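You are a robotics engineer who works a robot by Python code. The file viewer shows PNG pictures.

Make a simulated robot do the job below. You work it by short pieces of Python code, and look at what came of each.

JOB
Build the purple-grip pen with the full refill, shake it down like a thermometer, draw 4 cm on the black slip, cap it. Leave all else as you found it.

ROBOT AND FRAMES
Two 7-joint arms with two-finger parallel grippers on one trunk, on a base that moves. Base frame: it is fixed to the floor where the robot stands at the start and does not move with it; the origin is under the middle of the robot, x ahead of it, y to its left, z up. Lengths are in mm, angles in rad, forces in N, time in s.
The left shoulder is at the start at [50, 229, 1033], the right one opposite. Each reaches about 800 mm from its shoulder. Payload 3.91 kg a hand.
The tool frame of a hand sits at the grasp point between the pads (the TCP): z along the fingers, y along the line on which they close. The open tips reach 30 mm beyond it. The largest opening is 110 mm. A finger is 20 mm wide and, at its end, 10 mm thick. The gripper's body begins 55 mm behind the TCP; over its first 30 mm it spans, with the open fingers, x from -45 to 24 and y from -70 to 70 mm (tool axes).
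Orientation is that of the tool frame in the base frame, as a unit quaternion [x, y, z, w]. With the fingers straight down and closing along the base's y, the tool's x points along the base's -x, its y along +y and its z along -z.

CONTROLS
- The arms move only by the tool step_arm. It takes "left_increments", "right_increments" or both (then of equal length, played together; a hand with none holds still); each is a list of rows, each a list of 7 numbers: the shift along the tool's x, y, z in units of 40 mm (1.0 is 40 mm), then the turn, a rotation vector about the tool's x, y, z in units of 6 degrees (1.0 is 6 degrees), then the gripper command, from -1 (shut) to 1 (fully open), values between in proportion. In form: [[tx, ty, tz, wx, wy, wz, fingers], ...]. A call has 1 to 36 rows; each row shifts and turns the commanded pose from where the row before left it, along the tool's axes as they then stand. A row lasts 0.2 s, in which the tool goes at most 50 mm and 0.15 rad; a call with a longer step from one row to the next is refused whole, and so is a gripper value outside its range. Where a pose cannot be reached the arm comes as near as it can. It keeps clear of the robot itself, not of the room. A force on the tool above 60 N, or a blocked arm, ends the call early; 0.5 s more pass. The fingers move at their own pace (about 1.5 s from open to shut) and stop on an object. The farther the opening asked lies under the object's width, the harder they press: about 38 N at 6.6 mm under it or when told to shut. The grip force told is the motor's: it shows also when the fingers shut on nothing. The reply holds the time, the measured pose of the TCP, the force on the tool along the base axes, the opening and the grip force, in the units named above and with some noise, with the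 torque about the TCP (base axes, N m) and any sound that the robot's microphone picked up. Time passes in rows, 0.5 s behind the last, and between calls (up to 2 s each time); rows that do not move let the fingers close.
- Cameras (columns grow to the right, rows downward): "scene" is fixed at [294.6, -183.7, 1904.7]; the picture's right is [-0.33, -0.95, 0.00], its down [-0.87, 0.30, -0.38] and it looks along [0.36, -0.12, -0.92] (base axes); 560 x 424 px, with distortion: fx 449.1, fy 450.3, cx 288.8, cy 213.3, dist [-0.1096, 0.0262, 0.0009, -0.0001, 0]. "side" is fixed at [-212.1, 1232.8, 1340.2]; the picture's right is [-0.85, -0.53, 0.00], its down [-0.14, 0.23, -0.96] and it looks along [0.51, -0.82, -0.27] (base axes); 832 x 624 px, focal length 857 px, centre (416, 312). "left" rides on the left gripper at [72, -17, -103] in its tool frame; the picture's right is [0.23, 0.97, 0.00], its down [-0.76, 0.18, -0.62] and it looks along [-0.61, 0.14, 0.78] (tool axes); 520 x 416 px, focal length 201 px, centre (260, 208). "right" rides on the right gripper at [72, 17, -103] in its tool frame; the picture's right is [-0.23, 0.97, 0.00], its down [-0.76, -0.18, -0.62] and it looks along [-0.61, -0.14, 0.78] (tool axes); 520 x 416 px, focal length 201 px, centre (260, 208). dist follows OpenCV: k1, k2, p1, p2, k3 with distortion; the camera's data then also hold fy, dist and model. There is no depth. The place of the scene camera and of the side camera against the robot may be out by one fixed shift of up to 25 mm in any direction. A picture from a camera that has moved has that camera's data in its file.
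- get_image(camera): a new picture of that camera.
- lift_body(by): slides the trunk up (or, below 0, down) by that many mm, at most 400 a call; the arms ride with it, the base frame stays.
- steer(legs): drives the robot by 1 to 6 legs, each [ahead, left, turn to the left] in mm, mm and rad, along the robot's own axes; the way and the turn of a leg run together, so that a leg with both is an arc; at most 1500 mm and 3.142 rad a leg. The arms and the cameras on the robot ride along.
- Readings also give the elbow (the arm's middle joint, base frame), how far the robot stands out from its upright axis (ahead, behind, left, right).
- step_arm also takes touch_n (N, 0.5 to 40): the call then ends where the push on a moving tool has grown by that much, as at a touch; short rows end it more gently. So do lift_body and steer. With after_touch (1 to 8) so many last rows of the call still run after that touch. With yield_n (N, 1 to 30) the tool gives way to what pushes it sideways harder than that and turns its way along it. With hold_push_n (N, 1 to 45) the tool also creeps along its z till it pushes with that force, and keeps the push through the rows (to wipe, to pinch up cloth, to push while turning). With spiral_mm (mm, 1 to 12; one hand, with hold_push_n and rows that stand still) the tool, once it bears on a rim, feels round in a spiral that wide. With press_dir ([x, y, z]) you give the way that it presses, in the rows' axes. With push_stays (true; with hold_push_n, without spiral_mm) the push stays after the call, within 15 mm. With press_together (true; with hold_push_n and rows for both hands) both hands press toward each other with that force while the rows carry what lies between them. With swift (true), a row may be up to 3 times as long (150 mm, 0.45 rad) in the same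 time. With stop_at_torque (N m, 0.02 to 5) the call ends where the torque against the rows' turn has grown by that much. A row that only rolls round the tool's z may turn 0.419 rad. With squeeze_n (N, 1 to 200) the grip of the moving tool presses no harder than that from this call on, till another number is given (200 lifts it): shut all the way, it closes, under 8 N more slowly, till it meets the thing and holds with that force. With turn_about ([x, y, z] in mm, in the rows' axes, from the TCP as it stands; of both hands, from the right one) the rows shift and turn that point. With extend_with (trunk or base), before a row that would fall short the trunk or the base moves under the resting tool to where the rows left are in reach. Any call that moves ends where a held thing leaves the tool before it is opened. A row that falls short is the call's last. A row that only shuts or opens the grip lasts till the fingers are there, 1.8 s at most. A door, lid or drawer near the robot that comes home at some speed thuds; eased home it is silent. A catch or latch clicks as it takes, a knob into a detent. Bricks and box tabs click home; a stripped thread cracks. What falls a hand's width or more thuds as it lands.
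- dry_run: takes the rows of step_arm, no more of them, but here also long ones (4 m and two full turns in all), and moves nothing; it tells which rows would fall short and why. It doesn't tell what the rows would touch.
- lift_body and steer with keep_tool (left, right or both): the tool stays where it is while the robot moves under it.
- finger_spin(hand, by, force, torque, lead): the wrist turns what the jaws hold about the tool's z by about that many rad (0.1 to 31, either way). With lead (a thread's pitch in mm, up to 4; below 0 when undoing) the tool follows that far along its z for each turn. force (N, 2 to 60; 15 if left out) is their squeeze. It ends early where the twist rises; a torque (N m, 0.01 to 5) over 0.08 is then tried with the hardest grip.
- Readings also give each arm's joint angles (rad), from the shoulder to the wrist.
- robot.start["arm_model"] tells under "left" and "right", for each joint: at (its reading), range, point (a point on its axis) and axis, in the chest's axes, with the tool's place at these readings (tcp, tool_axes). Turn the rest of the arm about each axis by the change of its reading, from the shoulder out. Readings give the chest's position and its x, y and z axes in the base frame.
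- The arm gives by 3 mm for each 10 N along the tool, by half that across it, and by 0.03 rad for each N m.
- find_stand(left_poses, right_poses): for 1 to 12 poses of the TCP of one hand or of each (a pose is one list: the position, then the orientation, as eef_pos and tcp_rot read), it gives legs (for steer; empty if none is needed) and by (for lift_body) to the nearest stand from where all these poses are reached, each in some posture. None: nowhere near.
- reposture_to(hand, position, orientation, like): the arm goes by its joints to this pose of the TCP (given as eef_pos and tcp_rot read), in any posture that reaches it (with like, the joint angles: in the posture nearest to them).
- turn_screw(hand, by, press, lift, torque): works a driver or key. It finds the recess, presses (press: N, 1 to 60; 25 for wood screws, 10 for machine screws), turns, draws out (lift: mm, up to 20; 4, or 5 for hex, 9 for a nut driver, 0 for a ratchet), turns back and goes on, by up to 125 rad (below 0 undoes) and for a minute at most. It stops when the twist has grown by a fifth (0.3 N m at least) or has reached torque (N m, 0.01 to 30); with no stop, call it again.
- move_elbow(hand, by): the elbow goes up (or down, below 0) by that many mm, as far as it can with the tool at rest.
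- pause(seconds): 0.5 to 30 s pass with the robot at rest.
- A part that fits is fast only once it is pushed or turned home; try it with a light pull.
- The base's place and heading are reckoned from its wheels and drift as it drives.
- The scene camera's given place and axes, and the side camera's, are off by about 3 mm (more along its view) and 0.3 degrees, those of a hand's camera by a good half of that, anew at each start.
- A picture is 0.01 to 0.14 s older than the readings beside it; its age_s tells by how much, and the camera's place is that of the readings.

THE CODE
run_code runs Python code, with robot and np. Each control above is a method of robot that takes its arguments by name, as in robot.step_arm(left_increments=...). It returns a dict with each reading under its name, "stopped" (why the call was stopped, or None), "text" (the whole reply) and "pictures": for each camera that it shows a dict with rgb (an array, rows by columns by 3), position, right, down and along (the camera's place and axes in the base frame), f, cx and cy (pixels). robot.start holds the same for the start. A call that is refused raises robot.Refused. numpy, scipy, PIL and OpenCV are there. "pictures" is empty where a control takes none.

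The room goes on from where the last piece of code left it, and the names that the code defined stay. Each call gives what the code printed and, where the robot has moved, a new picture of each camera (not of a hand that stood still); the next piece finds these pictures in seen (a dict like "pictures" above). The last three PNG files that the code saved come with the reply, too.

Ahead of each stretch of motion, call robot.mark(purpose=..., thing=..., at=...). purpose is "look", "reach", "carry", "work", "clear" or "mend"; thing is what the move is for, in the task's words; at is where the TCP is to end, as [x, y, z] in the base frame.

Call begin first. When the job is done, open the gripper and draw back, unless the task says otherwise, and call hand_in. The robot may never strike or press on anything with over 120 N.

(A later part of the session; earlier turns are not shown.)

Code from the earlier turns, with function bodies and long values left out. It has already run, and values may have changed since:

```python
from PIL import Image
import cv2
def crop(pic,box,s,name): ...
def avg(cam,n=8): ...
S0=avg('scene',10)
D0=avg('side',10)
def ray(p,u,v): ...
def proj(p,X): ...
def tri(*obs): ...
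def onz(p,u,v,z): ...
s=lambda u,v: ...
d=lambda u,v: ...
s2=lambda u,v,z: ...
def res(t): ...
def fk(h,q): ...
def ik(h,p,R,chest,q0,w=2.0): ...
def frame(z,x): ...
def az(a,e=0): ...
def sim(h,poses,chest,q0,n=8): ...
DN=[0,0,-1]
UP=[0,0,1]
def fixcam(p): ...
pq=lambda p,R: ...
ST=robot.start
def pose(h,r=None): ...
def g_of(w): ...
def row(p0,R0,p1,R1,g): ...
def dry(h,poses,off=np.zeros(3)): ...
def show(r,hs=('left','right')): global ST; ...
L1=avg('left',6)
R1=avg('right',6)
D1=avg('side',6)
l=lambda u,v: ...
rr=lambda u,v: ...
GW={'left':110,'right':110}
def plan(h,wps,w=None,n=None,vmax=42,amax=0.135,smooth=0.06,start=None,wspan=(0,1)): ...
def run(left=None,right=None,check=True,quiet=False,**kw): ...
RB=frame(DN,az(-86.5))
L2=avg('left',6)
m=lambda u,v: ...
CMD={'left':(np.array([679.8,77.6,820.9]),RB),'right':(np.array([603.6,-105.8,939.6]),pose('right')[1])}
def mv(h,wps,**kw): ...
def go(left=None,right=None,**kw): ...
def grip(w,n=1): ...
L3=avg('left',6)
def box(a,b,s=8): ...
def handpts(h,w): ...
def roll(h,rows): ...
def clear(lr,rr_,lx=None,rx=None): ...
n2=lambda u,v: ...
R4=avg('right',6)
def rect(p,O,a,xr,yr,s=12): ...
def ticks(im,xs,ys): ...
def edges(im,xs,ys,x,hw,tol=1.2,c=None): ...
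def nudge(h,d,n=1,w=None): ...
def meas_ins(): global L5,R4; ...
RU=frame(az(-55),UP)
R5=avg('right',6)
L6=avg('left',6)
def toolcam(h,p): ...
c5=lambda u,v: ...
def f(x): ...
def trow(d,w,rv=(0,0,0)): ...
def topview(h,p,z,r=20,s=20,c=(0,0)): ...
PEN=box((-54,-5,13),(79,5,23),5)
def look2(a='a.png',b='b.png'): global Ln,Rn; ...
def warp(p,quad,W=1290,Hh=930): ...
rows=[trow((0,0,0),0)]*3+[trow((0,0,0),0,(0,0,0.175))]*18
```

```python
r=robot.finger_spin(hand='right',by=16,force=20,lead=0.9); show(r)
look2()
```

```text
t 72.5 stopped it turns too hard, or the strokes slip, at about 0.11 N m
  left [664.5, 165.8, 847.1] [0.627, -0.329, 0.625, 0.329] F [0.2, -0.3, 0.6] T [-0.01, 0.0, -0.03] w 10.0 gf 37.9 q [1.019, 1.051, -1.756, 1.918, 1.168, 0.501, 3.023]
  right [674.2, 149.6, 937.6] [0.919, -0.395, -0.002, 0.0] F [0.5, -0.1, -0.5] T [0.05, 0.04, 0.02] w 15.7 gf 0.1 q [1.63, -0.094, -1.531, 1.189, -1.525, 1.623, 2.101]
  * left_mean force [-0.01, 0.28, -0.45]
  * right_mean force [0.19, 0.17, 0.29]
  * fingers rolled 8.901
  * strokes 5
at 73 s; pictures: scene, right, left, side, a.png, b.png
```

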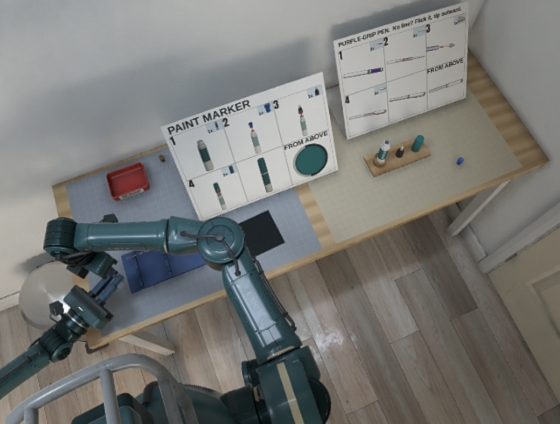

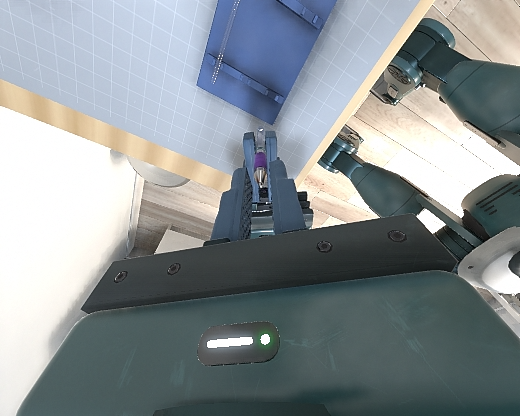

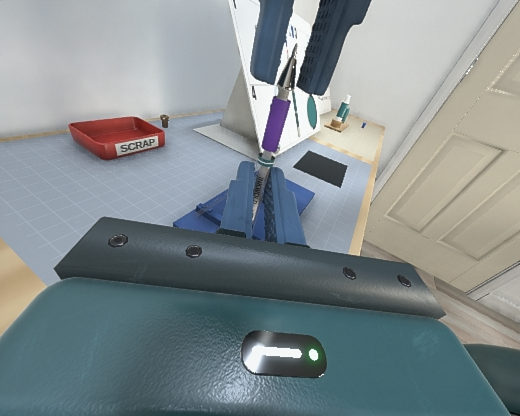

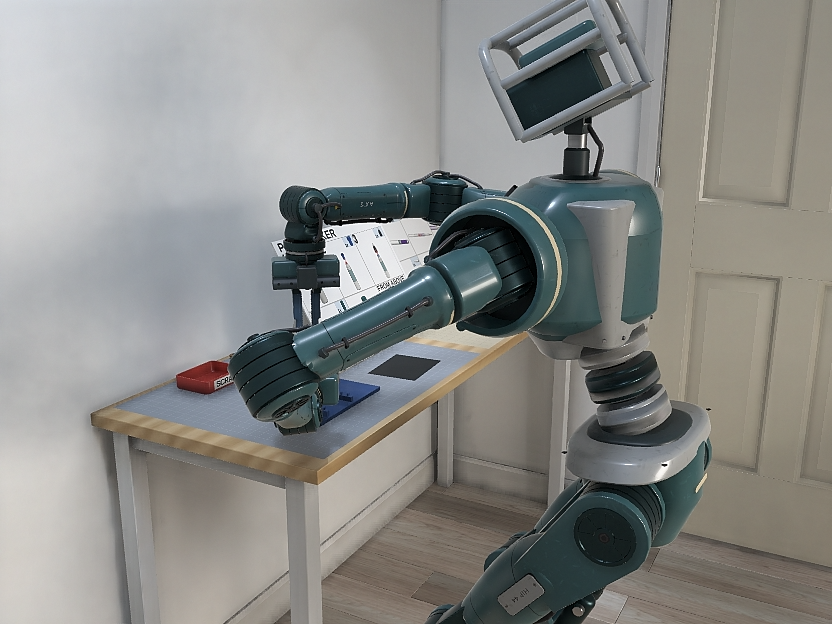

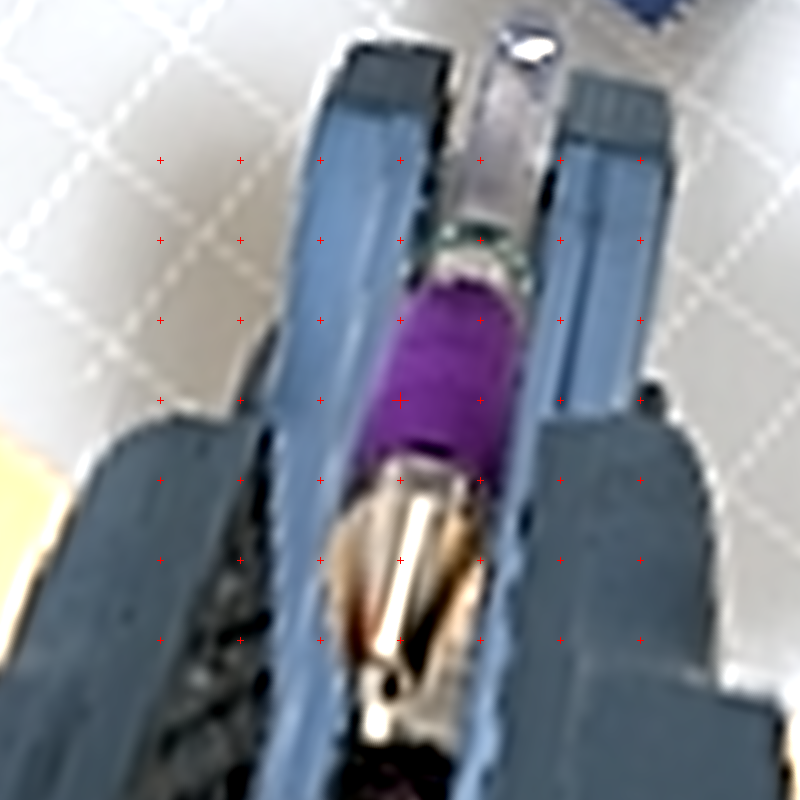

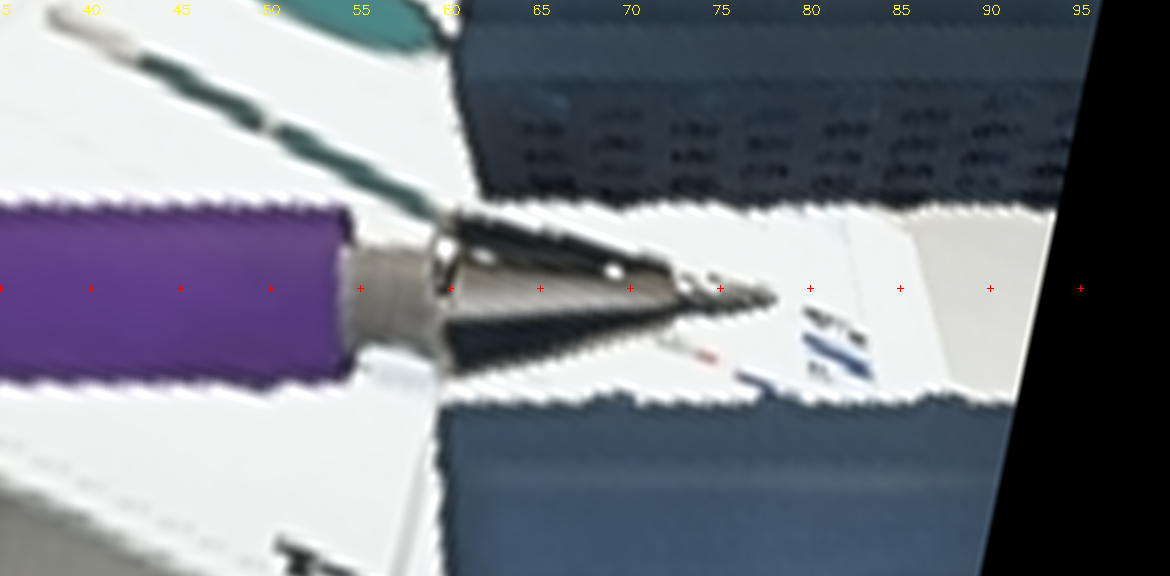

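```python
CP=np.array([752.,-28.5,748])
ims=[]
for p in (R1,R5,fixcam(D1),L6,R4):
    im,xs,ys,b=rect(p,CP,np.array([0,0,1.]),(-8,76),(-16,16),10); print(b,p['position'])
    ims.append(np.rot90(ticks(im,xs,ys)))
Image.fromarray(np.hstack(ims)).save('a.png')
crop(R5,(245,170,300,240),14,'b.png')
```

```text
[-0.27  0.96  0.  ] [ 529.9  -89.7 1041.3]
[ 0.63  0.78 -0.  ] [669.1  38.9 915. ]
[ 0.8   0.61 -0.  ] [-225.11 1254.58 1338.06]
[ 0.91  0.42 -0.  ] [618.8 259.7 919.4]
[ 0.99  0.15 -0.  ] [717.9 192.2 979.2]
at 73 s; pictures: a.png, b.png
```

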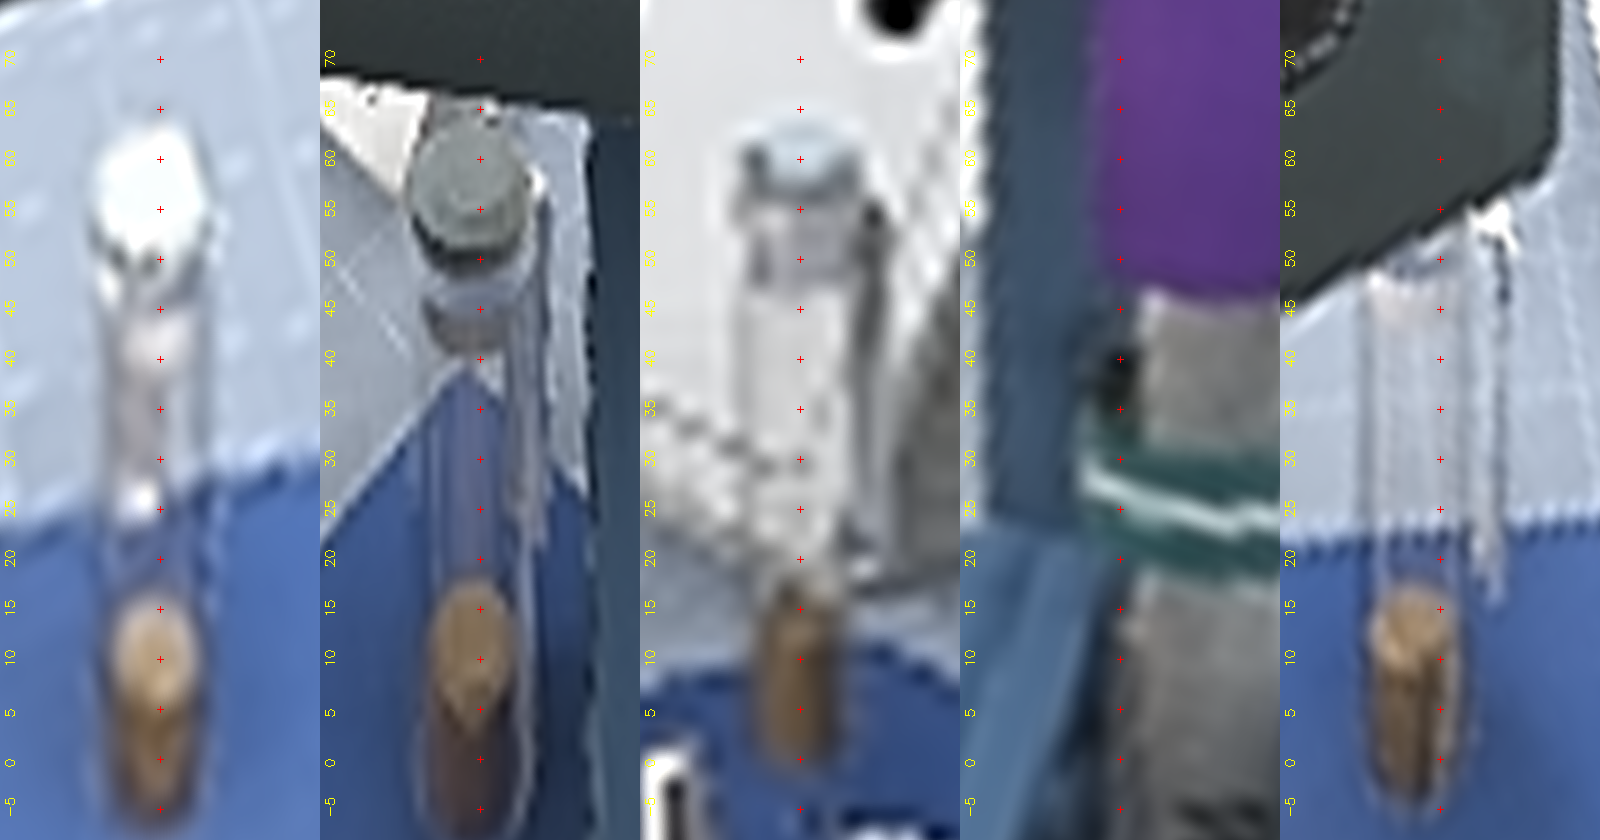

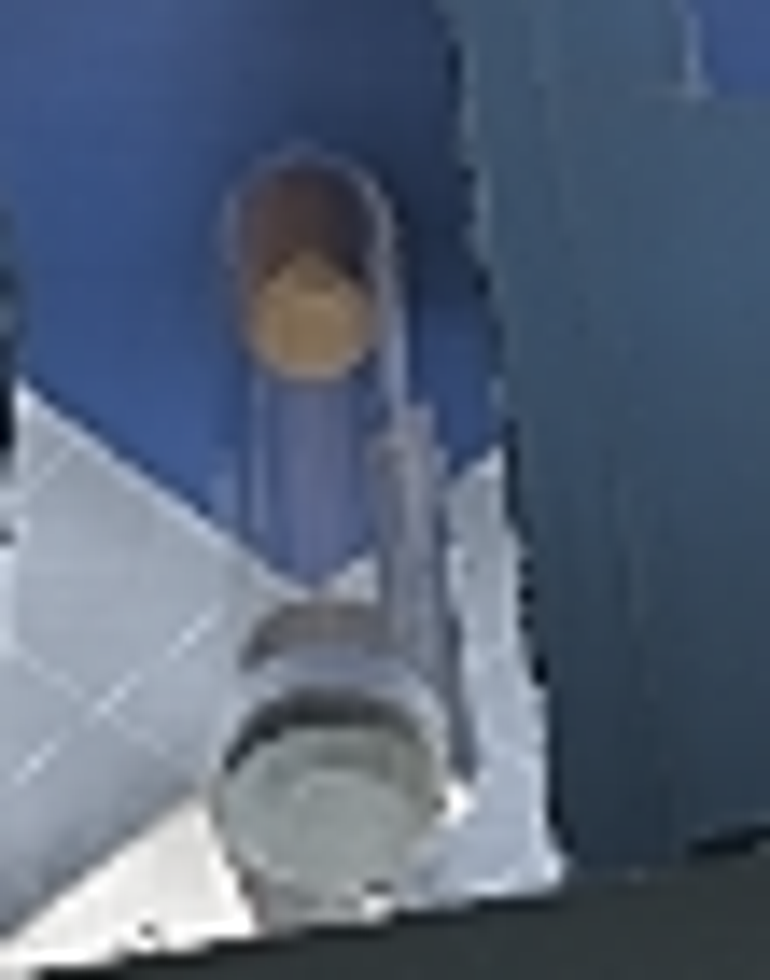

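```python
GW['right']=16
p,R=pose('right'); Rr=frame(DN,R[:,0]); CMD['right']=(p,R); CMD['left']=pose('left')
RK=frame(DN,az(21))
rr_=mv('right',[(p+[0,0,42],Rr),([700,90,965],frame(DN,az(-20))),([750.3,-28.5,875],RK),([750.3,-28.5,846],RK)],w=32,n=14,smooth=0.04,wspan=(0,.3))
clear([],rr_,PEN)
robot.mark(purpose='reach',thing='pen cap',at=[750,-28,805])
r=go(right=rr_)
R8=avg('right',6); L8=avg('left',6)
crop(R8,(215,125,305,215),11,'a.png'); crop(L8,(245,25,325,175),7,'b.png')
```

```text
gap [  2.  13.  20.  19.  24.  34.  51.  68.  65.  75.  93. 112. 118. 117.]
zmin [[793. 793. 793. 793. 793. 793. 793. 793. 793. 793. 793. 793. 793. 793.]
 [916. 939. 946. 943. 939. 934. 922. 907. 892. 878. 863. 846. 825. 816.]]
t 75.7 stopped None
  left [664.5, 165.8, 847.0] [0.626, -0.329, 0.625, 0.329] F [0.1, -0.4, -0.3] T [0.03, -0.01, -0.02] w 10.0 gf 38.0 q [1.019, 1.051, -1.756, 1.918, 1.169, 0.501, 3.023]
  right [750.9, -30.4, 846.9] [0.984, 0.179, -0.001, -0.001] F [0.2, 0.5, -0.6] T [0.01, -0.02, 0.05] w 32.3 gf 0.2 q [1.47, 0.333, -1.593, 1.288, -1.644, 1.489, 0.6]
  * right joints allow a turn about the tool's z of [2.443, -3.491]
   err right [ 0.6 -1.9  0.9] [ 0.09  0.13 -0.38]
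at 76 s; pictures: scene, right, side, a.png, b.png
```

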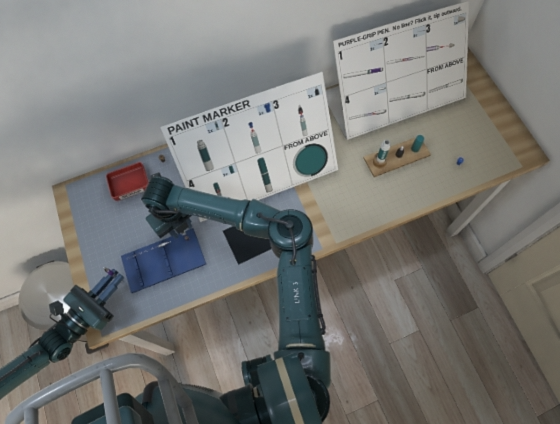

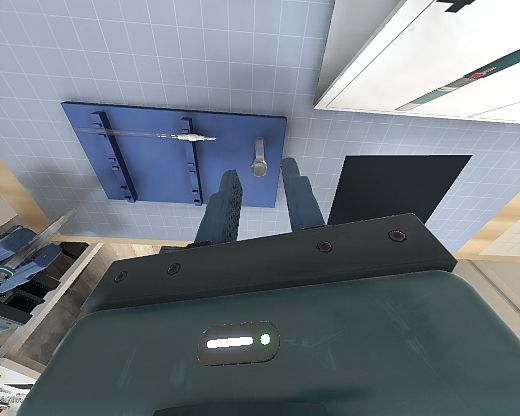

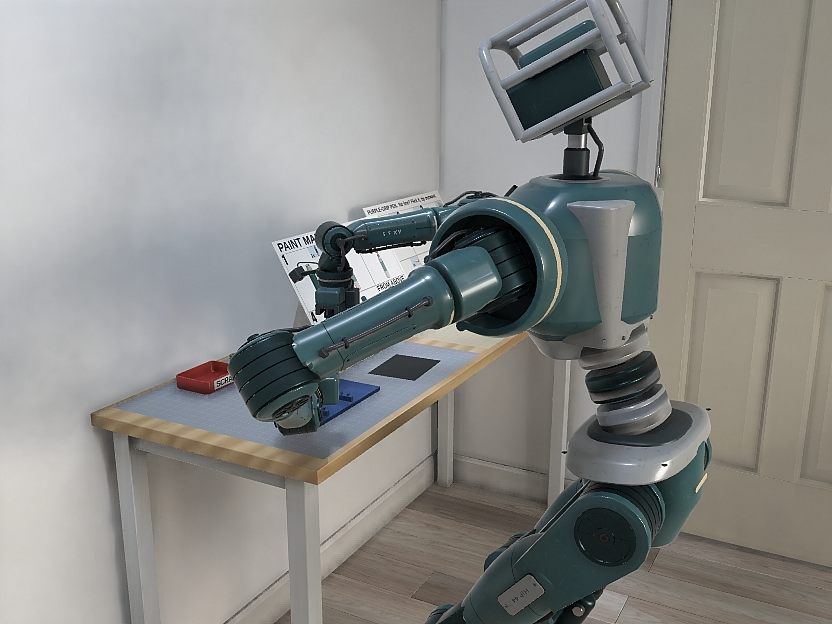

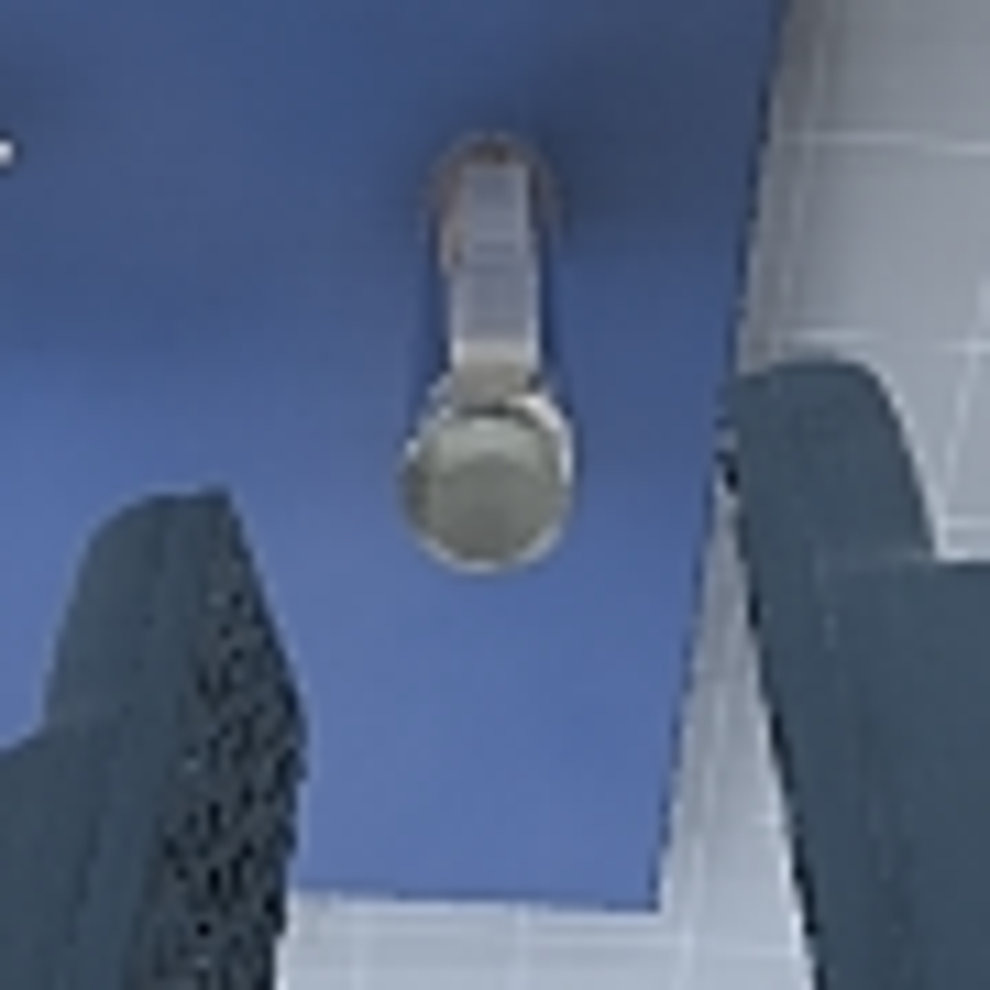

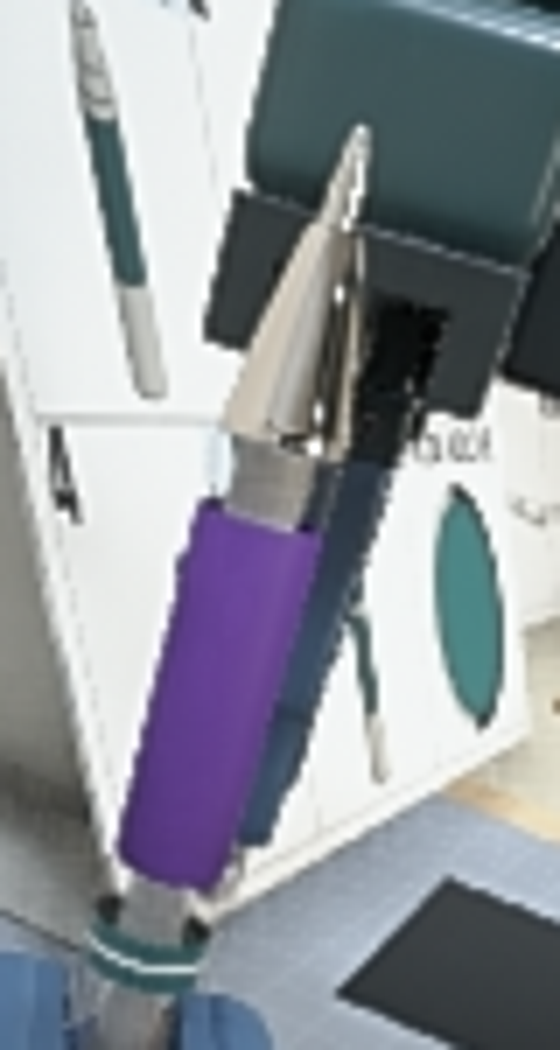

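```python
T8=toolcam('right',R8); c8=lambda u,v:(215+u/11,125+v/11)
print('top tri',tri((R8,*c8(487,495)),(R5,245+328/14,170+815/14)))
a=onz(T8,*c8(487,495),846.9-808.2); b=onz(T8,*c8(490,198),846.9-748.4); print(a,b)
print('slip',onz(R8,345,155.5,741),onz(R8,473,154.5,741),onz(R5,110,178,741),onz(R5,83,248,741),'board',onz(R8,314,109,741))
dx,dy=(a[0]+b[0])/2+0.6,(a[1]+b[1])/2-0.3; print(dx,dy)
assert abs(dx)<4 and abs(dy)<4
CMD['right']=(pose('right')[0],RK)
r=go(right=mv('right',[(CMD['right'][0]+RK@[dx,dy,40],RK)],w=20,n=5)+grip(0),squeeze_n=30,quiet=True)
R9=avg('right',6); Image.fromarray(topview('right',R9,58.5,r=25,s=16)).save('a.png')
```

```text
top tri (array([750.97, -29.33, 806.46]), [0.1, 0.1])
[-0.16 -0.61 38.7 ] [-1.09 -0.71 98.5 ]
slip [ 746.28 -124.29  741.  ] [ 765.65 -261.98  741.  ] [ 640.99 -138.28  741.  ] [ 659.67 -272.23  741.  ] board [787.18 -76.79 741.  ]
-0.025802208271075266 -0.9622513047229326
t 77.8 stopped None
  right [750.6, -28.7, 806.9] [0.983, 0.184, 0.0, 0.0] F [2.0, -0.6, 0.4] T [-0.04, -0.09, 0.02] w 12.0 gf 29.5 q [1.408, 0.316, -1.625, 1.258, -1.688, 1.424, 0.588]
  * right joints allow a turn about the tool's z of [2.443, -3.491]
   err right [0.07 0.81 0.  ] [0.  0.  0.2]
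at 78 s; pictures: scene, right, side, a.png
```

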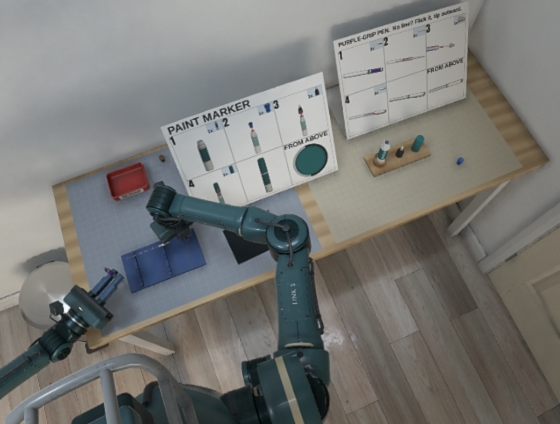

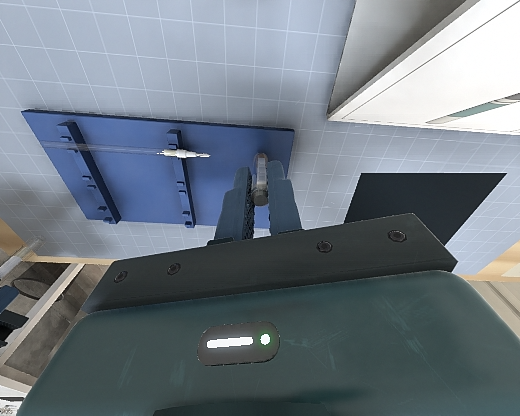

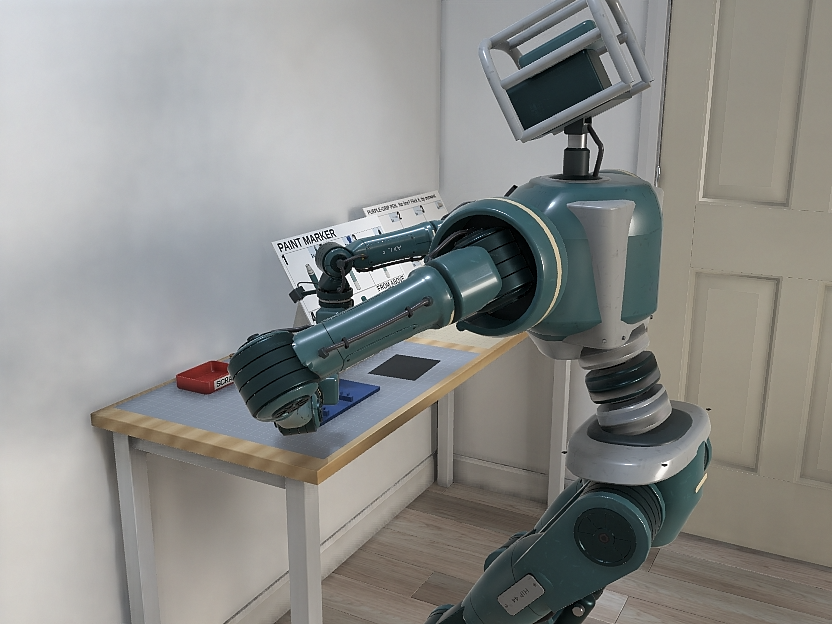

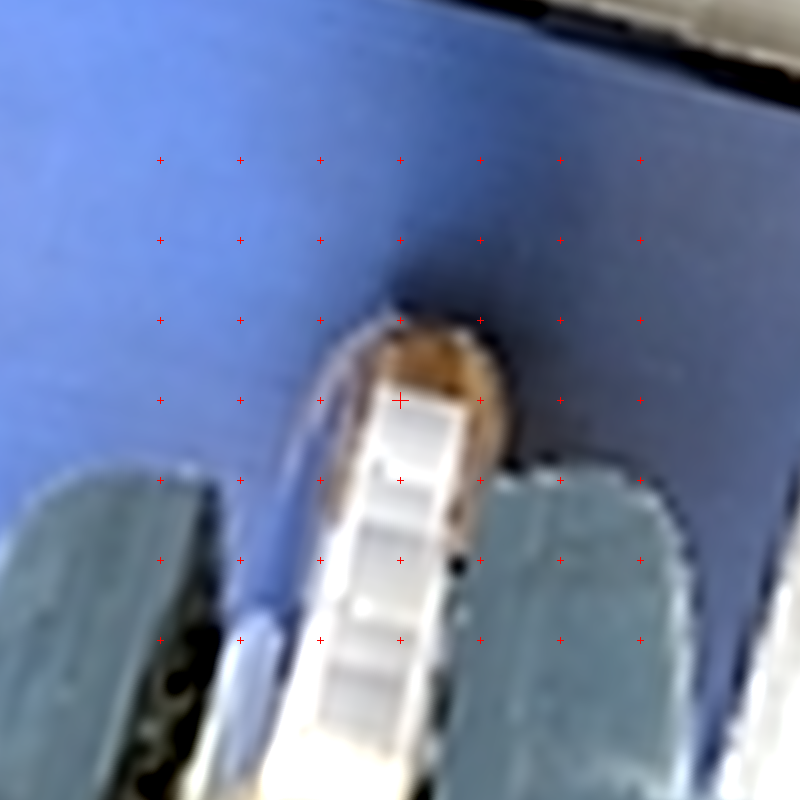

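```python
chest=np.array(ST['chest position']); qL=ST['left_joint angles']
for a,(x,y) in [(-30,(700,150)),(-45,(680,80)),(-80,(600,50))]:
    print('---',a)
    top=np.array([x,y,1190])-40*az(a)
    LP=[('mid',[(x+664)/2,(y+165)/2,1020],frame(az((a-55)/2,20),az((a-55)/2-90))),('top',top,frame(az(a,40),DN)),('m',[x,y,1055],frame(az(a,20),DN)),('bot',[x,y,910],frame(az(a,0),DN)),('draw',[715,-200,820],frame(az(-55,-25),DN))]
    sim('left',LP,chest,qL); dry('left',LP)
RW=frame(DN,az(21))
dry('right',[('',[750,-28,845],RK),('',[690,-70,900],RK),('',[610,-400,950],RW),('',[640,-120,1000],RW)])
sim('right',[('',[750,-28,845],RK),('',[690,-70,900],RK),('',[610,-400,950],RW),('',[640,-120,1000],RW)],chest,ST['right_joint angles'])
```

```text
--- -30
left mid [ 1.11  1.07 -1.56  2.19  1.81  0.67  0.89] err 0.0 max 0.0 elbow [ 414.  539. 1018.]
left top [ 1.53  1.01 -1.62  2.33  2.19  1.04 -0.98] err 0.0 max 0.0 elbow [ 447.  528. 1083.]
left m [ 1.4   0.96 -1.77  2.25  2.25  0.96 -1.03] err 0.0 max 0.0 elbow [ 456.  519. 1055.]
left bot [ 1.28  0.92 -1.92  2.14  2.33  0.89 -1.09] err 0.0 max 0.0 elbow [ 459.  511. 1028.]
left draw [ 1.69 -0.4  -2.49  1.22  2.86  0.47 -0.49] err 3.5 max 3.5 elbow [ 546.  144. 1111.]
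left left hand would fall short: row 5 (row 5: joint 5 at its end (1 is at the shoulder); short by 103.0 mm and 0.175 rad; another posture of the arm reaches the last pose; with extend_with the robot looks for a place from which the rows are in reach)
--- -45
left mid [ 1.07  1.   -1.5   2.16  1.7   0.57  0.98] err 0.0 max 0.0 elbow [ 428.  526. 1004.]
left top [ 1.47  0.88 -1.56  2.28  2.08  0.9  -0.82] err 0.0 max 0.0 elbow [ 477.  503. 1072.]
left m [ 1.38  0.84 -1.74  2.19  2.14  0.79 -0.91] err 0.0 max 0.0 elbow [ 483.  493. 1046.]
left bot [ 1.29  0.8  -1.91  2.09  2.23  0.71 -1.01] err 0.0 max 0.0 elbow [ 483.  486. 1022.]
left draw [ 1.69 -0.4  -2.49  1.22  2.86  0.47 -0.49] err 3.5 max 3.5 elbow [ 546.  144. 1111.]
left left hand would fall short: row 5 (row 5: joint 2, 3, 5 at its end (1 is at the shoulder); short by 11.0 mm and 0.017 rad; another posture of the arm reaches the last pose; with extend_with the robot looks for a place from which the rows are in reach)
--- -80
left mid [ 1.02  1.03 -1.43  2.14  1.03  0.48  1.7 ] err 0.0 max 0.0 elbow [ 418.  531. 1001.]
left top [ 0.94  0.82 -0.94  2.22  0.93  0.38  0.46] err 0.0 max 0.0 elbow [452. 492. 969.]
left m [ 1.01  0.87 -1.3   2.15  0.69  0.34  0.53] err 0.0 max 0.0 elbow [450. 502. 983.]
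left bot [ 1.1   0.88 -1.65  2.04  0.49  0.3   0.58] err 0.0 max 0.0 elbow [454. 503. 993.]
left draw [ 0.92 -0.11 -1.36  1.23  0.31 -0.54  0.62] err 0.0 max 0.0 elbow [511. 222. 909.]
left every row is in reach
right every row is in reach
right  [ 1.47  0.33 -1.59  1.29 -1.65  1.49  0.6 ] err 0.0 max 0.0 elbow [ 564. -263. 1061.]
right  [ 1.55  0.56 -1.55  1.67 -1.59  1.58  0.74] err 0.0 max 0.0 elbow [ 538. -330. 1087.]
right  [ 1.63  1.44 -1.49  1.8  -1.53  1.71 -0.  ] err 0.0 max 0.0 elbow [ 325. -486. 1097.]
right  [ 1.73  0.76 -1.45  1.88 -1.39  1.75  0.78] err 0.0 max 0.0 elbow [ 501. -380. 1132.]
at 78 s; pictures: scene, side
```

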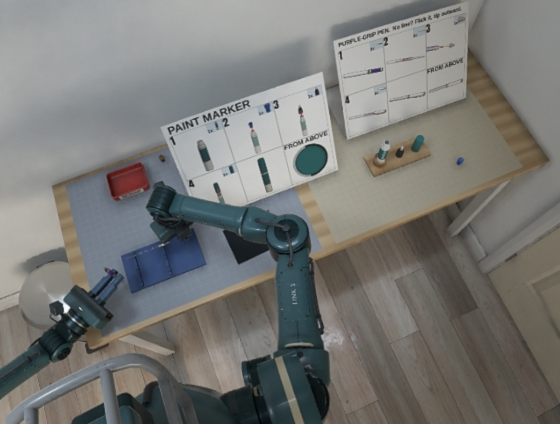

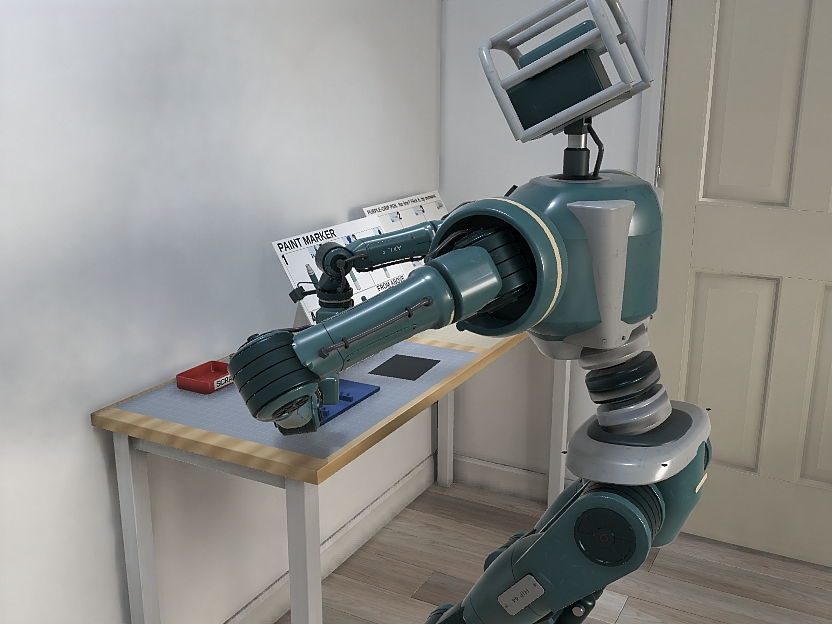

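```python
for a,(x,y),ad,ac in [(-50,(670,70),-25,-50),(-50,(670,70),-35,-60),(-65,(640,50),-60,-60),(-65,(640,50),-70,-70)]:
    print('---',a,ad,ac)
    top=np.array([x,y,1190])-40*az(a)
    LP=[('mid',[(x+664)/2,(y+165)/2,1020],frame(az((a-55)/2,20),az((a-55)/2-90))),('top',top,frame(az(a,40),DN)),('bot',[x,y,910],frame(az(a,0),DN)),('draw',[715,-190,820],frame(az(ad,-25),DN)),('mid',[680,-120,870],frame(az((ad+ac)/2,-12),az((ad+ac)/2-90))),('cap',[650,-50,845],frame(az(ac),UP)),('lay',[680,78,830],RB)]
    sim('left',LP,chest,qL); dry('left',LP)
```

```text
--- -50 -25 -50
left mid [ 1.04  0.99 -1.46  2.16  1.63  0.53  1.05] err 0.0 max 0.0 elbow [ 426.  526. 1000.]
left top [ 1.42  0.88 -1.5   2.27  2.01  0.82 -0.74] err 0.0 max 0.0 elbow [ 476.  503. 1062.]
left bot [ 1.25  0.81 -1.87  2.09  2.15  0.6  -0.96] err 0.0 max 0.0 elbow [ 479.  489. 1016.]
left draw [ 0.8  -0.28 -1.34  1.19  2.86  1.02 -1.97] err 0.0 max 0.5 elbow [478. 172. 891.]
left mid [ 0.26 -0.16 -0.85  1.71  2.86  0.68 -1.22] err 0.0 max 0.0 elbow [356. 211. 802.]
left cap [ 0.31  0.28 -0.98  1.83  2.86  0.24  0.68] err 0.0 max 0.2 elbow [367. 347. 807.]
left lay [ 2.03  0.01 -2.46  1.54  2.25 -0.82  2.67] err 0.0 max 9.3 elbow [ 550.  266. 1215.]
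left left hand would fall short: row 7 (row 7: joint 3, 5 at its end (1 is at the shoulder); short by 61.0 mm and 0.785 rad; another posture of the arm reaches the last pose; with extend_with the robot looks for a place from which the rows are in reach)
--- -50 -35 -60
left mid [ 1.04  0.99 -1.46  2.16  1.63  0.53  1.05] err 0.0 max 0.0 elbow [ 426.  526. 1000.]
left top [ 1.42  0.88 -1.5   2.27  2.01  0.82 -0.74] err 0.0 max 0.0 elbow [ 476.  503. 1062.]
left bot [ 1.25  0.81 -1.87  2.09  2.15  0.6  -0.96] err 0.0 max 0.0 elbow [ 479.  489. 1016.]
left draw [ 0.42 -0.4  -0.83  1.26  2.8   0.76 -2.71] err 0.0 max 9.8 elbow [393. 142. 843.]
left mid [ 1.39  0.11 -1.98  1.72  2.82  0.84  0.33] err 0.0 max 22.1 elbow [ 569.  293. 1027.]
left cap [ 0.55  0.42 -1.19  1.79  2.58  0.12  1.22] err 0.0 max 0.0 elbow [424. 385. 848.]
left lay [ 2.09 -0.07 -2.57  1.54  2.43 -0.75  2.56] err 0.0 max 0.4 elbow [ 542.  243. 1230.]
left left hand would fall short: row 4, 5, 7 (row 4: joint 5 at its end (1 is at the shoulder); short by 119.0 mm and 0.227 rad; another posture of the arm reaches the last pose; with extend_with the robot looks for a place from which the rows are in reach)
--- -65 -60 -60
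left mid [ 0.98  0.99 -1.39  2.14  1.34  0.45  1.36] err 0.0 max 0.0 elbow [422. 525. 992.]
left top [ 1.16  0.86 -1.21  2.24  1.67  0.52 -0.36] err 0.0 max 0.0 elbow [ 468.  498. 1012.]
left bot [ 1.    0.85 -1.54  2.05  1.62  0.21 -0.57] err 0.0 max 0.0 elbow [451. 495. 972.]
left draw [ 1.56 -0.21 -2.25  1.24  2.86  0.35 -0.88] err 0.0 max 0.1 elbow [ 565.  195. 1075.]
left mid [ 1.15  0.25 -1.68  1.67  2.86  0.43 -0.07] err 0.0 max 0.0 elbow [544. 333. 966.]
left cap [ 0.52  0.4  -1.15  1.79  2.86  0.11  0.91] err 0.0 max 0.0 elbow [416. 381. 841.]
left lay [ 2.09 -0.07 -2.57  1.54  2.43 -0.75  2.56] err 0.0 max 0.4 elbow [ 542.  243. 1230.]
left left hand would fall short: row 7 (row 7: joint 3, 5 at its end (1 is at the shoulder); short by 53.0 mm and 0.646 rad; another posture of the arm reaches the last pose; with extend_with the robot looks for a place from which the rows are in reach)
--- -65 -70 -70
left mid [ 0.98  0.99 -1.39  2.14  1.34  0.45  1.36] err 0.0 max 0.0 elbow [422. 525. 992.]
left top [ 1.16  0.86 -1.21  2.24  1.67  0.52 -0.36] err 0.0 max 0.0 elbow [ 468.  498. 1012.]
left bot [ 1.    0.85 -1.54  2.05  1.62  0.21 -0.57] err 0.0 max 0.0 elbow [451. 495. 972.]
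left draw [ 1.44 -0.12 -2.07  1.17  2.55  0.09 -0.88] err 0.0 max 0.1 elbow [ 567.  222. 1042.]
left mid [ 1.18  0.27 -1.68  1.6   2.86  0.17 -0.07] err 0.0 max 0.0 elbow [546. 340. 975.]
left cap [ 0.68  0.46 -1.27  1.71  2.86 -0.08  1.05] err 0.0 max 0.0 elbow [450. 396. 872.]
left lay [ 2.09 -0.07 -2.57  1.54  2.43 -0.75  2.56] err 0.0 max 0.0 elbow [ 542.  243. 1230.]
left every row is in reach
at 78 s; pictures: scene, side
```

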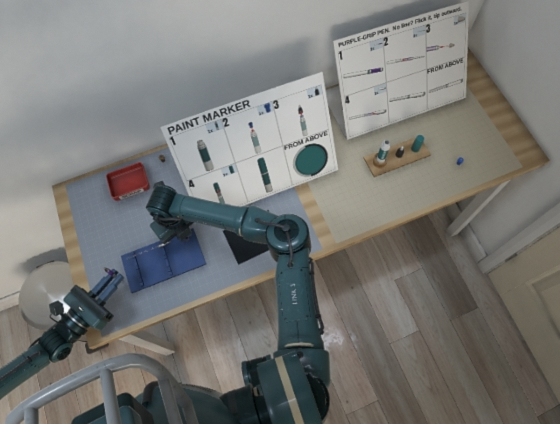

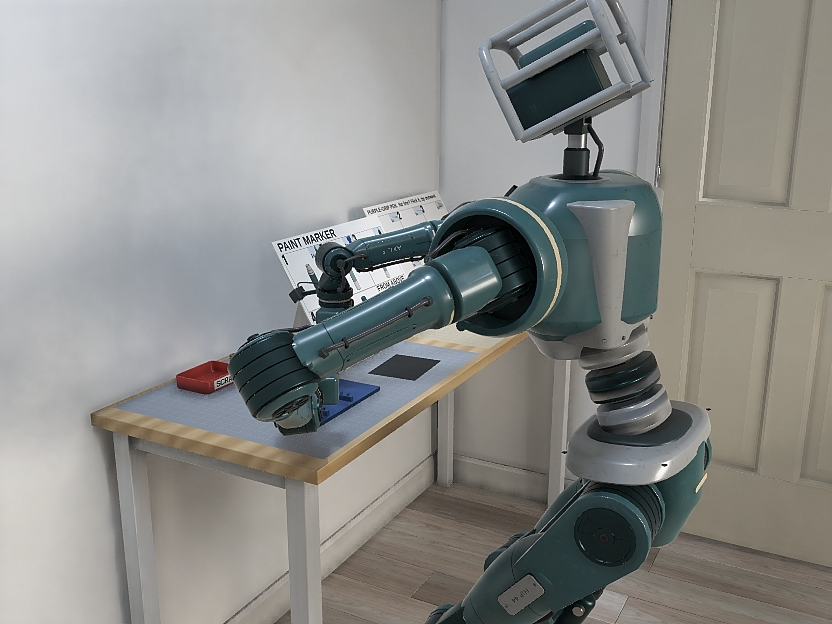

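```python
CMD['right']=(pose('right')[0],RK); CMD['left']=pose('left')
a=-55; BOT=np.array([660,70,925.]); TOP=np.array([660,70,1205.])-50*az(a)
RT=frame(az(a,46),DN); RBt=frame(az(a,0),DN)
rr_=mv('right',[([750.8,-28.7,850],RK),([690,-80,900],RK),([620,-390,950],RK)],n=18,smooth=0.025)
lr=grip(0,4)+mv('left',[([655,135,1020],frame(az(a,22),az(a-90))),(TOP,RT)])
clear(lr,rr_,PEN); print(np.array([p for p,_,_ in roll('right',rr_)])[:4],len(lr))
robot.mark(purpose='carry',thing='pen, raised for the shake (the right hand takes the cap aside)',at=TOP.tolist())
r=go(lr,rr_); print(r['left_elbow'])
```

```text
gap [109. 114. 123. 131. 140. 153. 172. 193. 214. 235. 256. 277. 298. 320. 341. 364. 379. 381. 376. 372. 369. 366. 363. 362. 362. 363. 366. 371. 375. 377.]
zmin [[ 793.  793.  793.  793.  796.  805.  808.  812.  815.  820.  826.  833.  841.  851.  862.  875.  888.  894.  899.  904.  911.  918.  926.  935.  946.  958.
   971.  985.  997. 1001.]
 [ 784.  805.  827.  843.  858.  870.  875.  880.  884.  889.  893.  898.  902.  907.  911.  916.  919.  920.  920.  920.  920.  920.  920.  920.  920.  920.
   920.  920.  920.  920.]]
[[750.63 -28.7  814.07]
 [750.36 -29.01 835.31]
 [741.2  -36.8  857.31]
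 [723.03 -52.13 872.84]] 30
t 84.1 stopped None
  left [629.9, 109.6, 1206.0] [0.174, 0.331, -0.429, 0.823] F [-0.7, -0.2, 0.3] T [0.0, 0.03, 0.0] w 10.0 gf 38.2 q [1.21, 0.873, -1.262, 2.262, 1.806, 0.716, -0.585]
  right [619.3, -389.8, 950.6] [0.983, 0.184, -0.001, -0.001] F [-0.3, 0.8, -0.1] T [-0.02, -0.02, -0.02] w 12.0 gf 29.0 q [1.576, 1.401, -1.421, 1.787, -1.534, 1.724, 0.021]
  * left joints allow a turn about the tool's z of [2.443, -4.887]
  * right joints allow a turn about the tool's z of [2.967, -2.967]
   err right [-0.7  0.2  0.6] [0.09 0.13 0.2 ]
   err left [-1.42 -1.36  1.  ] [-0.01 -0.18 -0.12]
[468.8, 501.9, 1022.1]
at 84 s; pictures: scene, right, left, side
```

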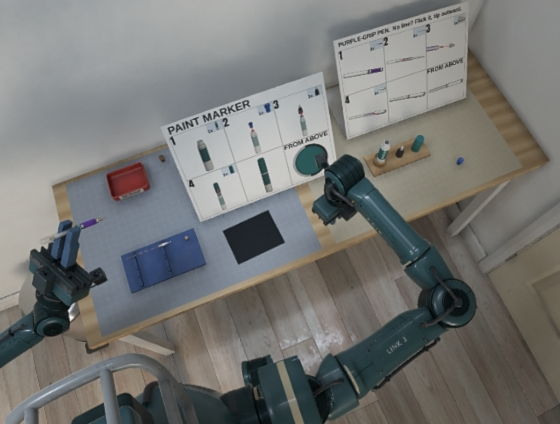

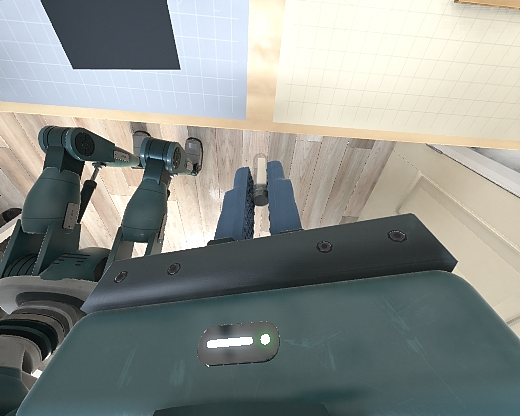

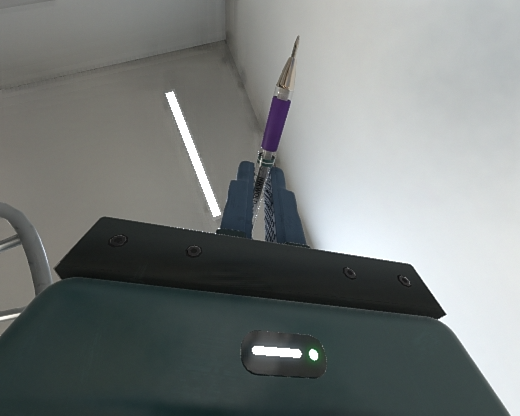

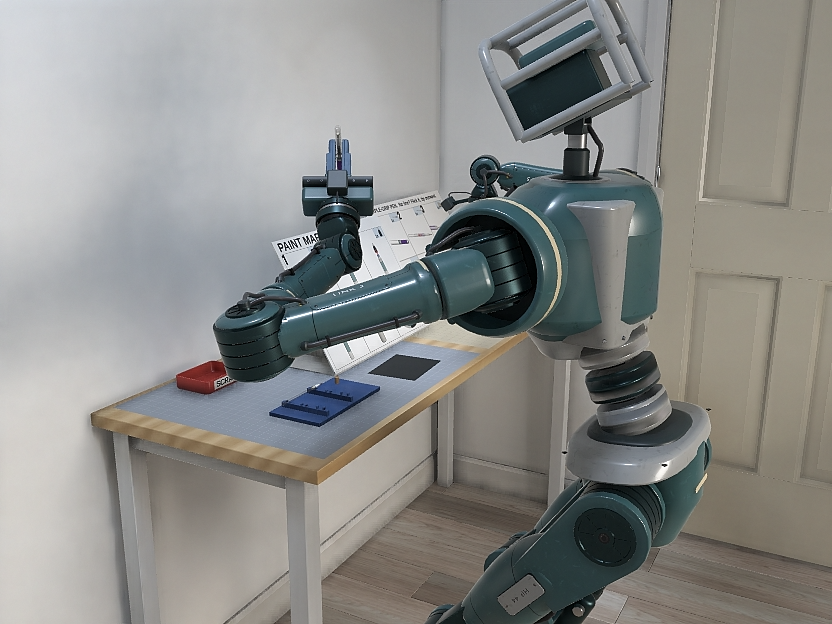

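```python
def penview(p,xr=(5,95),s=14):
    im,xs,ys,_=rect(toolcam('left',p),np.array([0,0,18.5]),np.array([1.,0,0]),xr,(-10,10),s); return ticks(im,xs,ys)
L9=avg('left',6); S9=avg('scene',8)
Image.fromarray(np.vstack([penview(L3),penview(L6),penview(L8),penview(L9)])).save('a.png')
ims=[]
O=np.array([664.5,165.8,847])+RU@[0,0,18.5]
for p in (R8,R9):
    im,xs,ys,_=rect(p,O,RU[:,0],(-70,20),(-12,12),14); ims.append(ticks(im,xs,ys))
for p in (L1,L2):
    im,xs,ys,_=rect(p,np.array([679.8,78,763.3]),RB[:,0],(-70,20),(-10,10),14); ims.append(ticks(im,xs,ys))
Image.fromarray(np.vstack(ims)).save('b.png')
crop(S9,(30,200,120,260),14,'c.png')
```

```text
at 84 s; pictures: a.png, b.png, c.png
```

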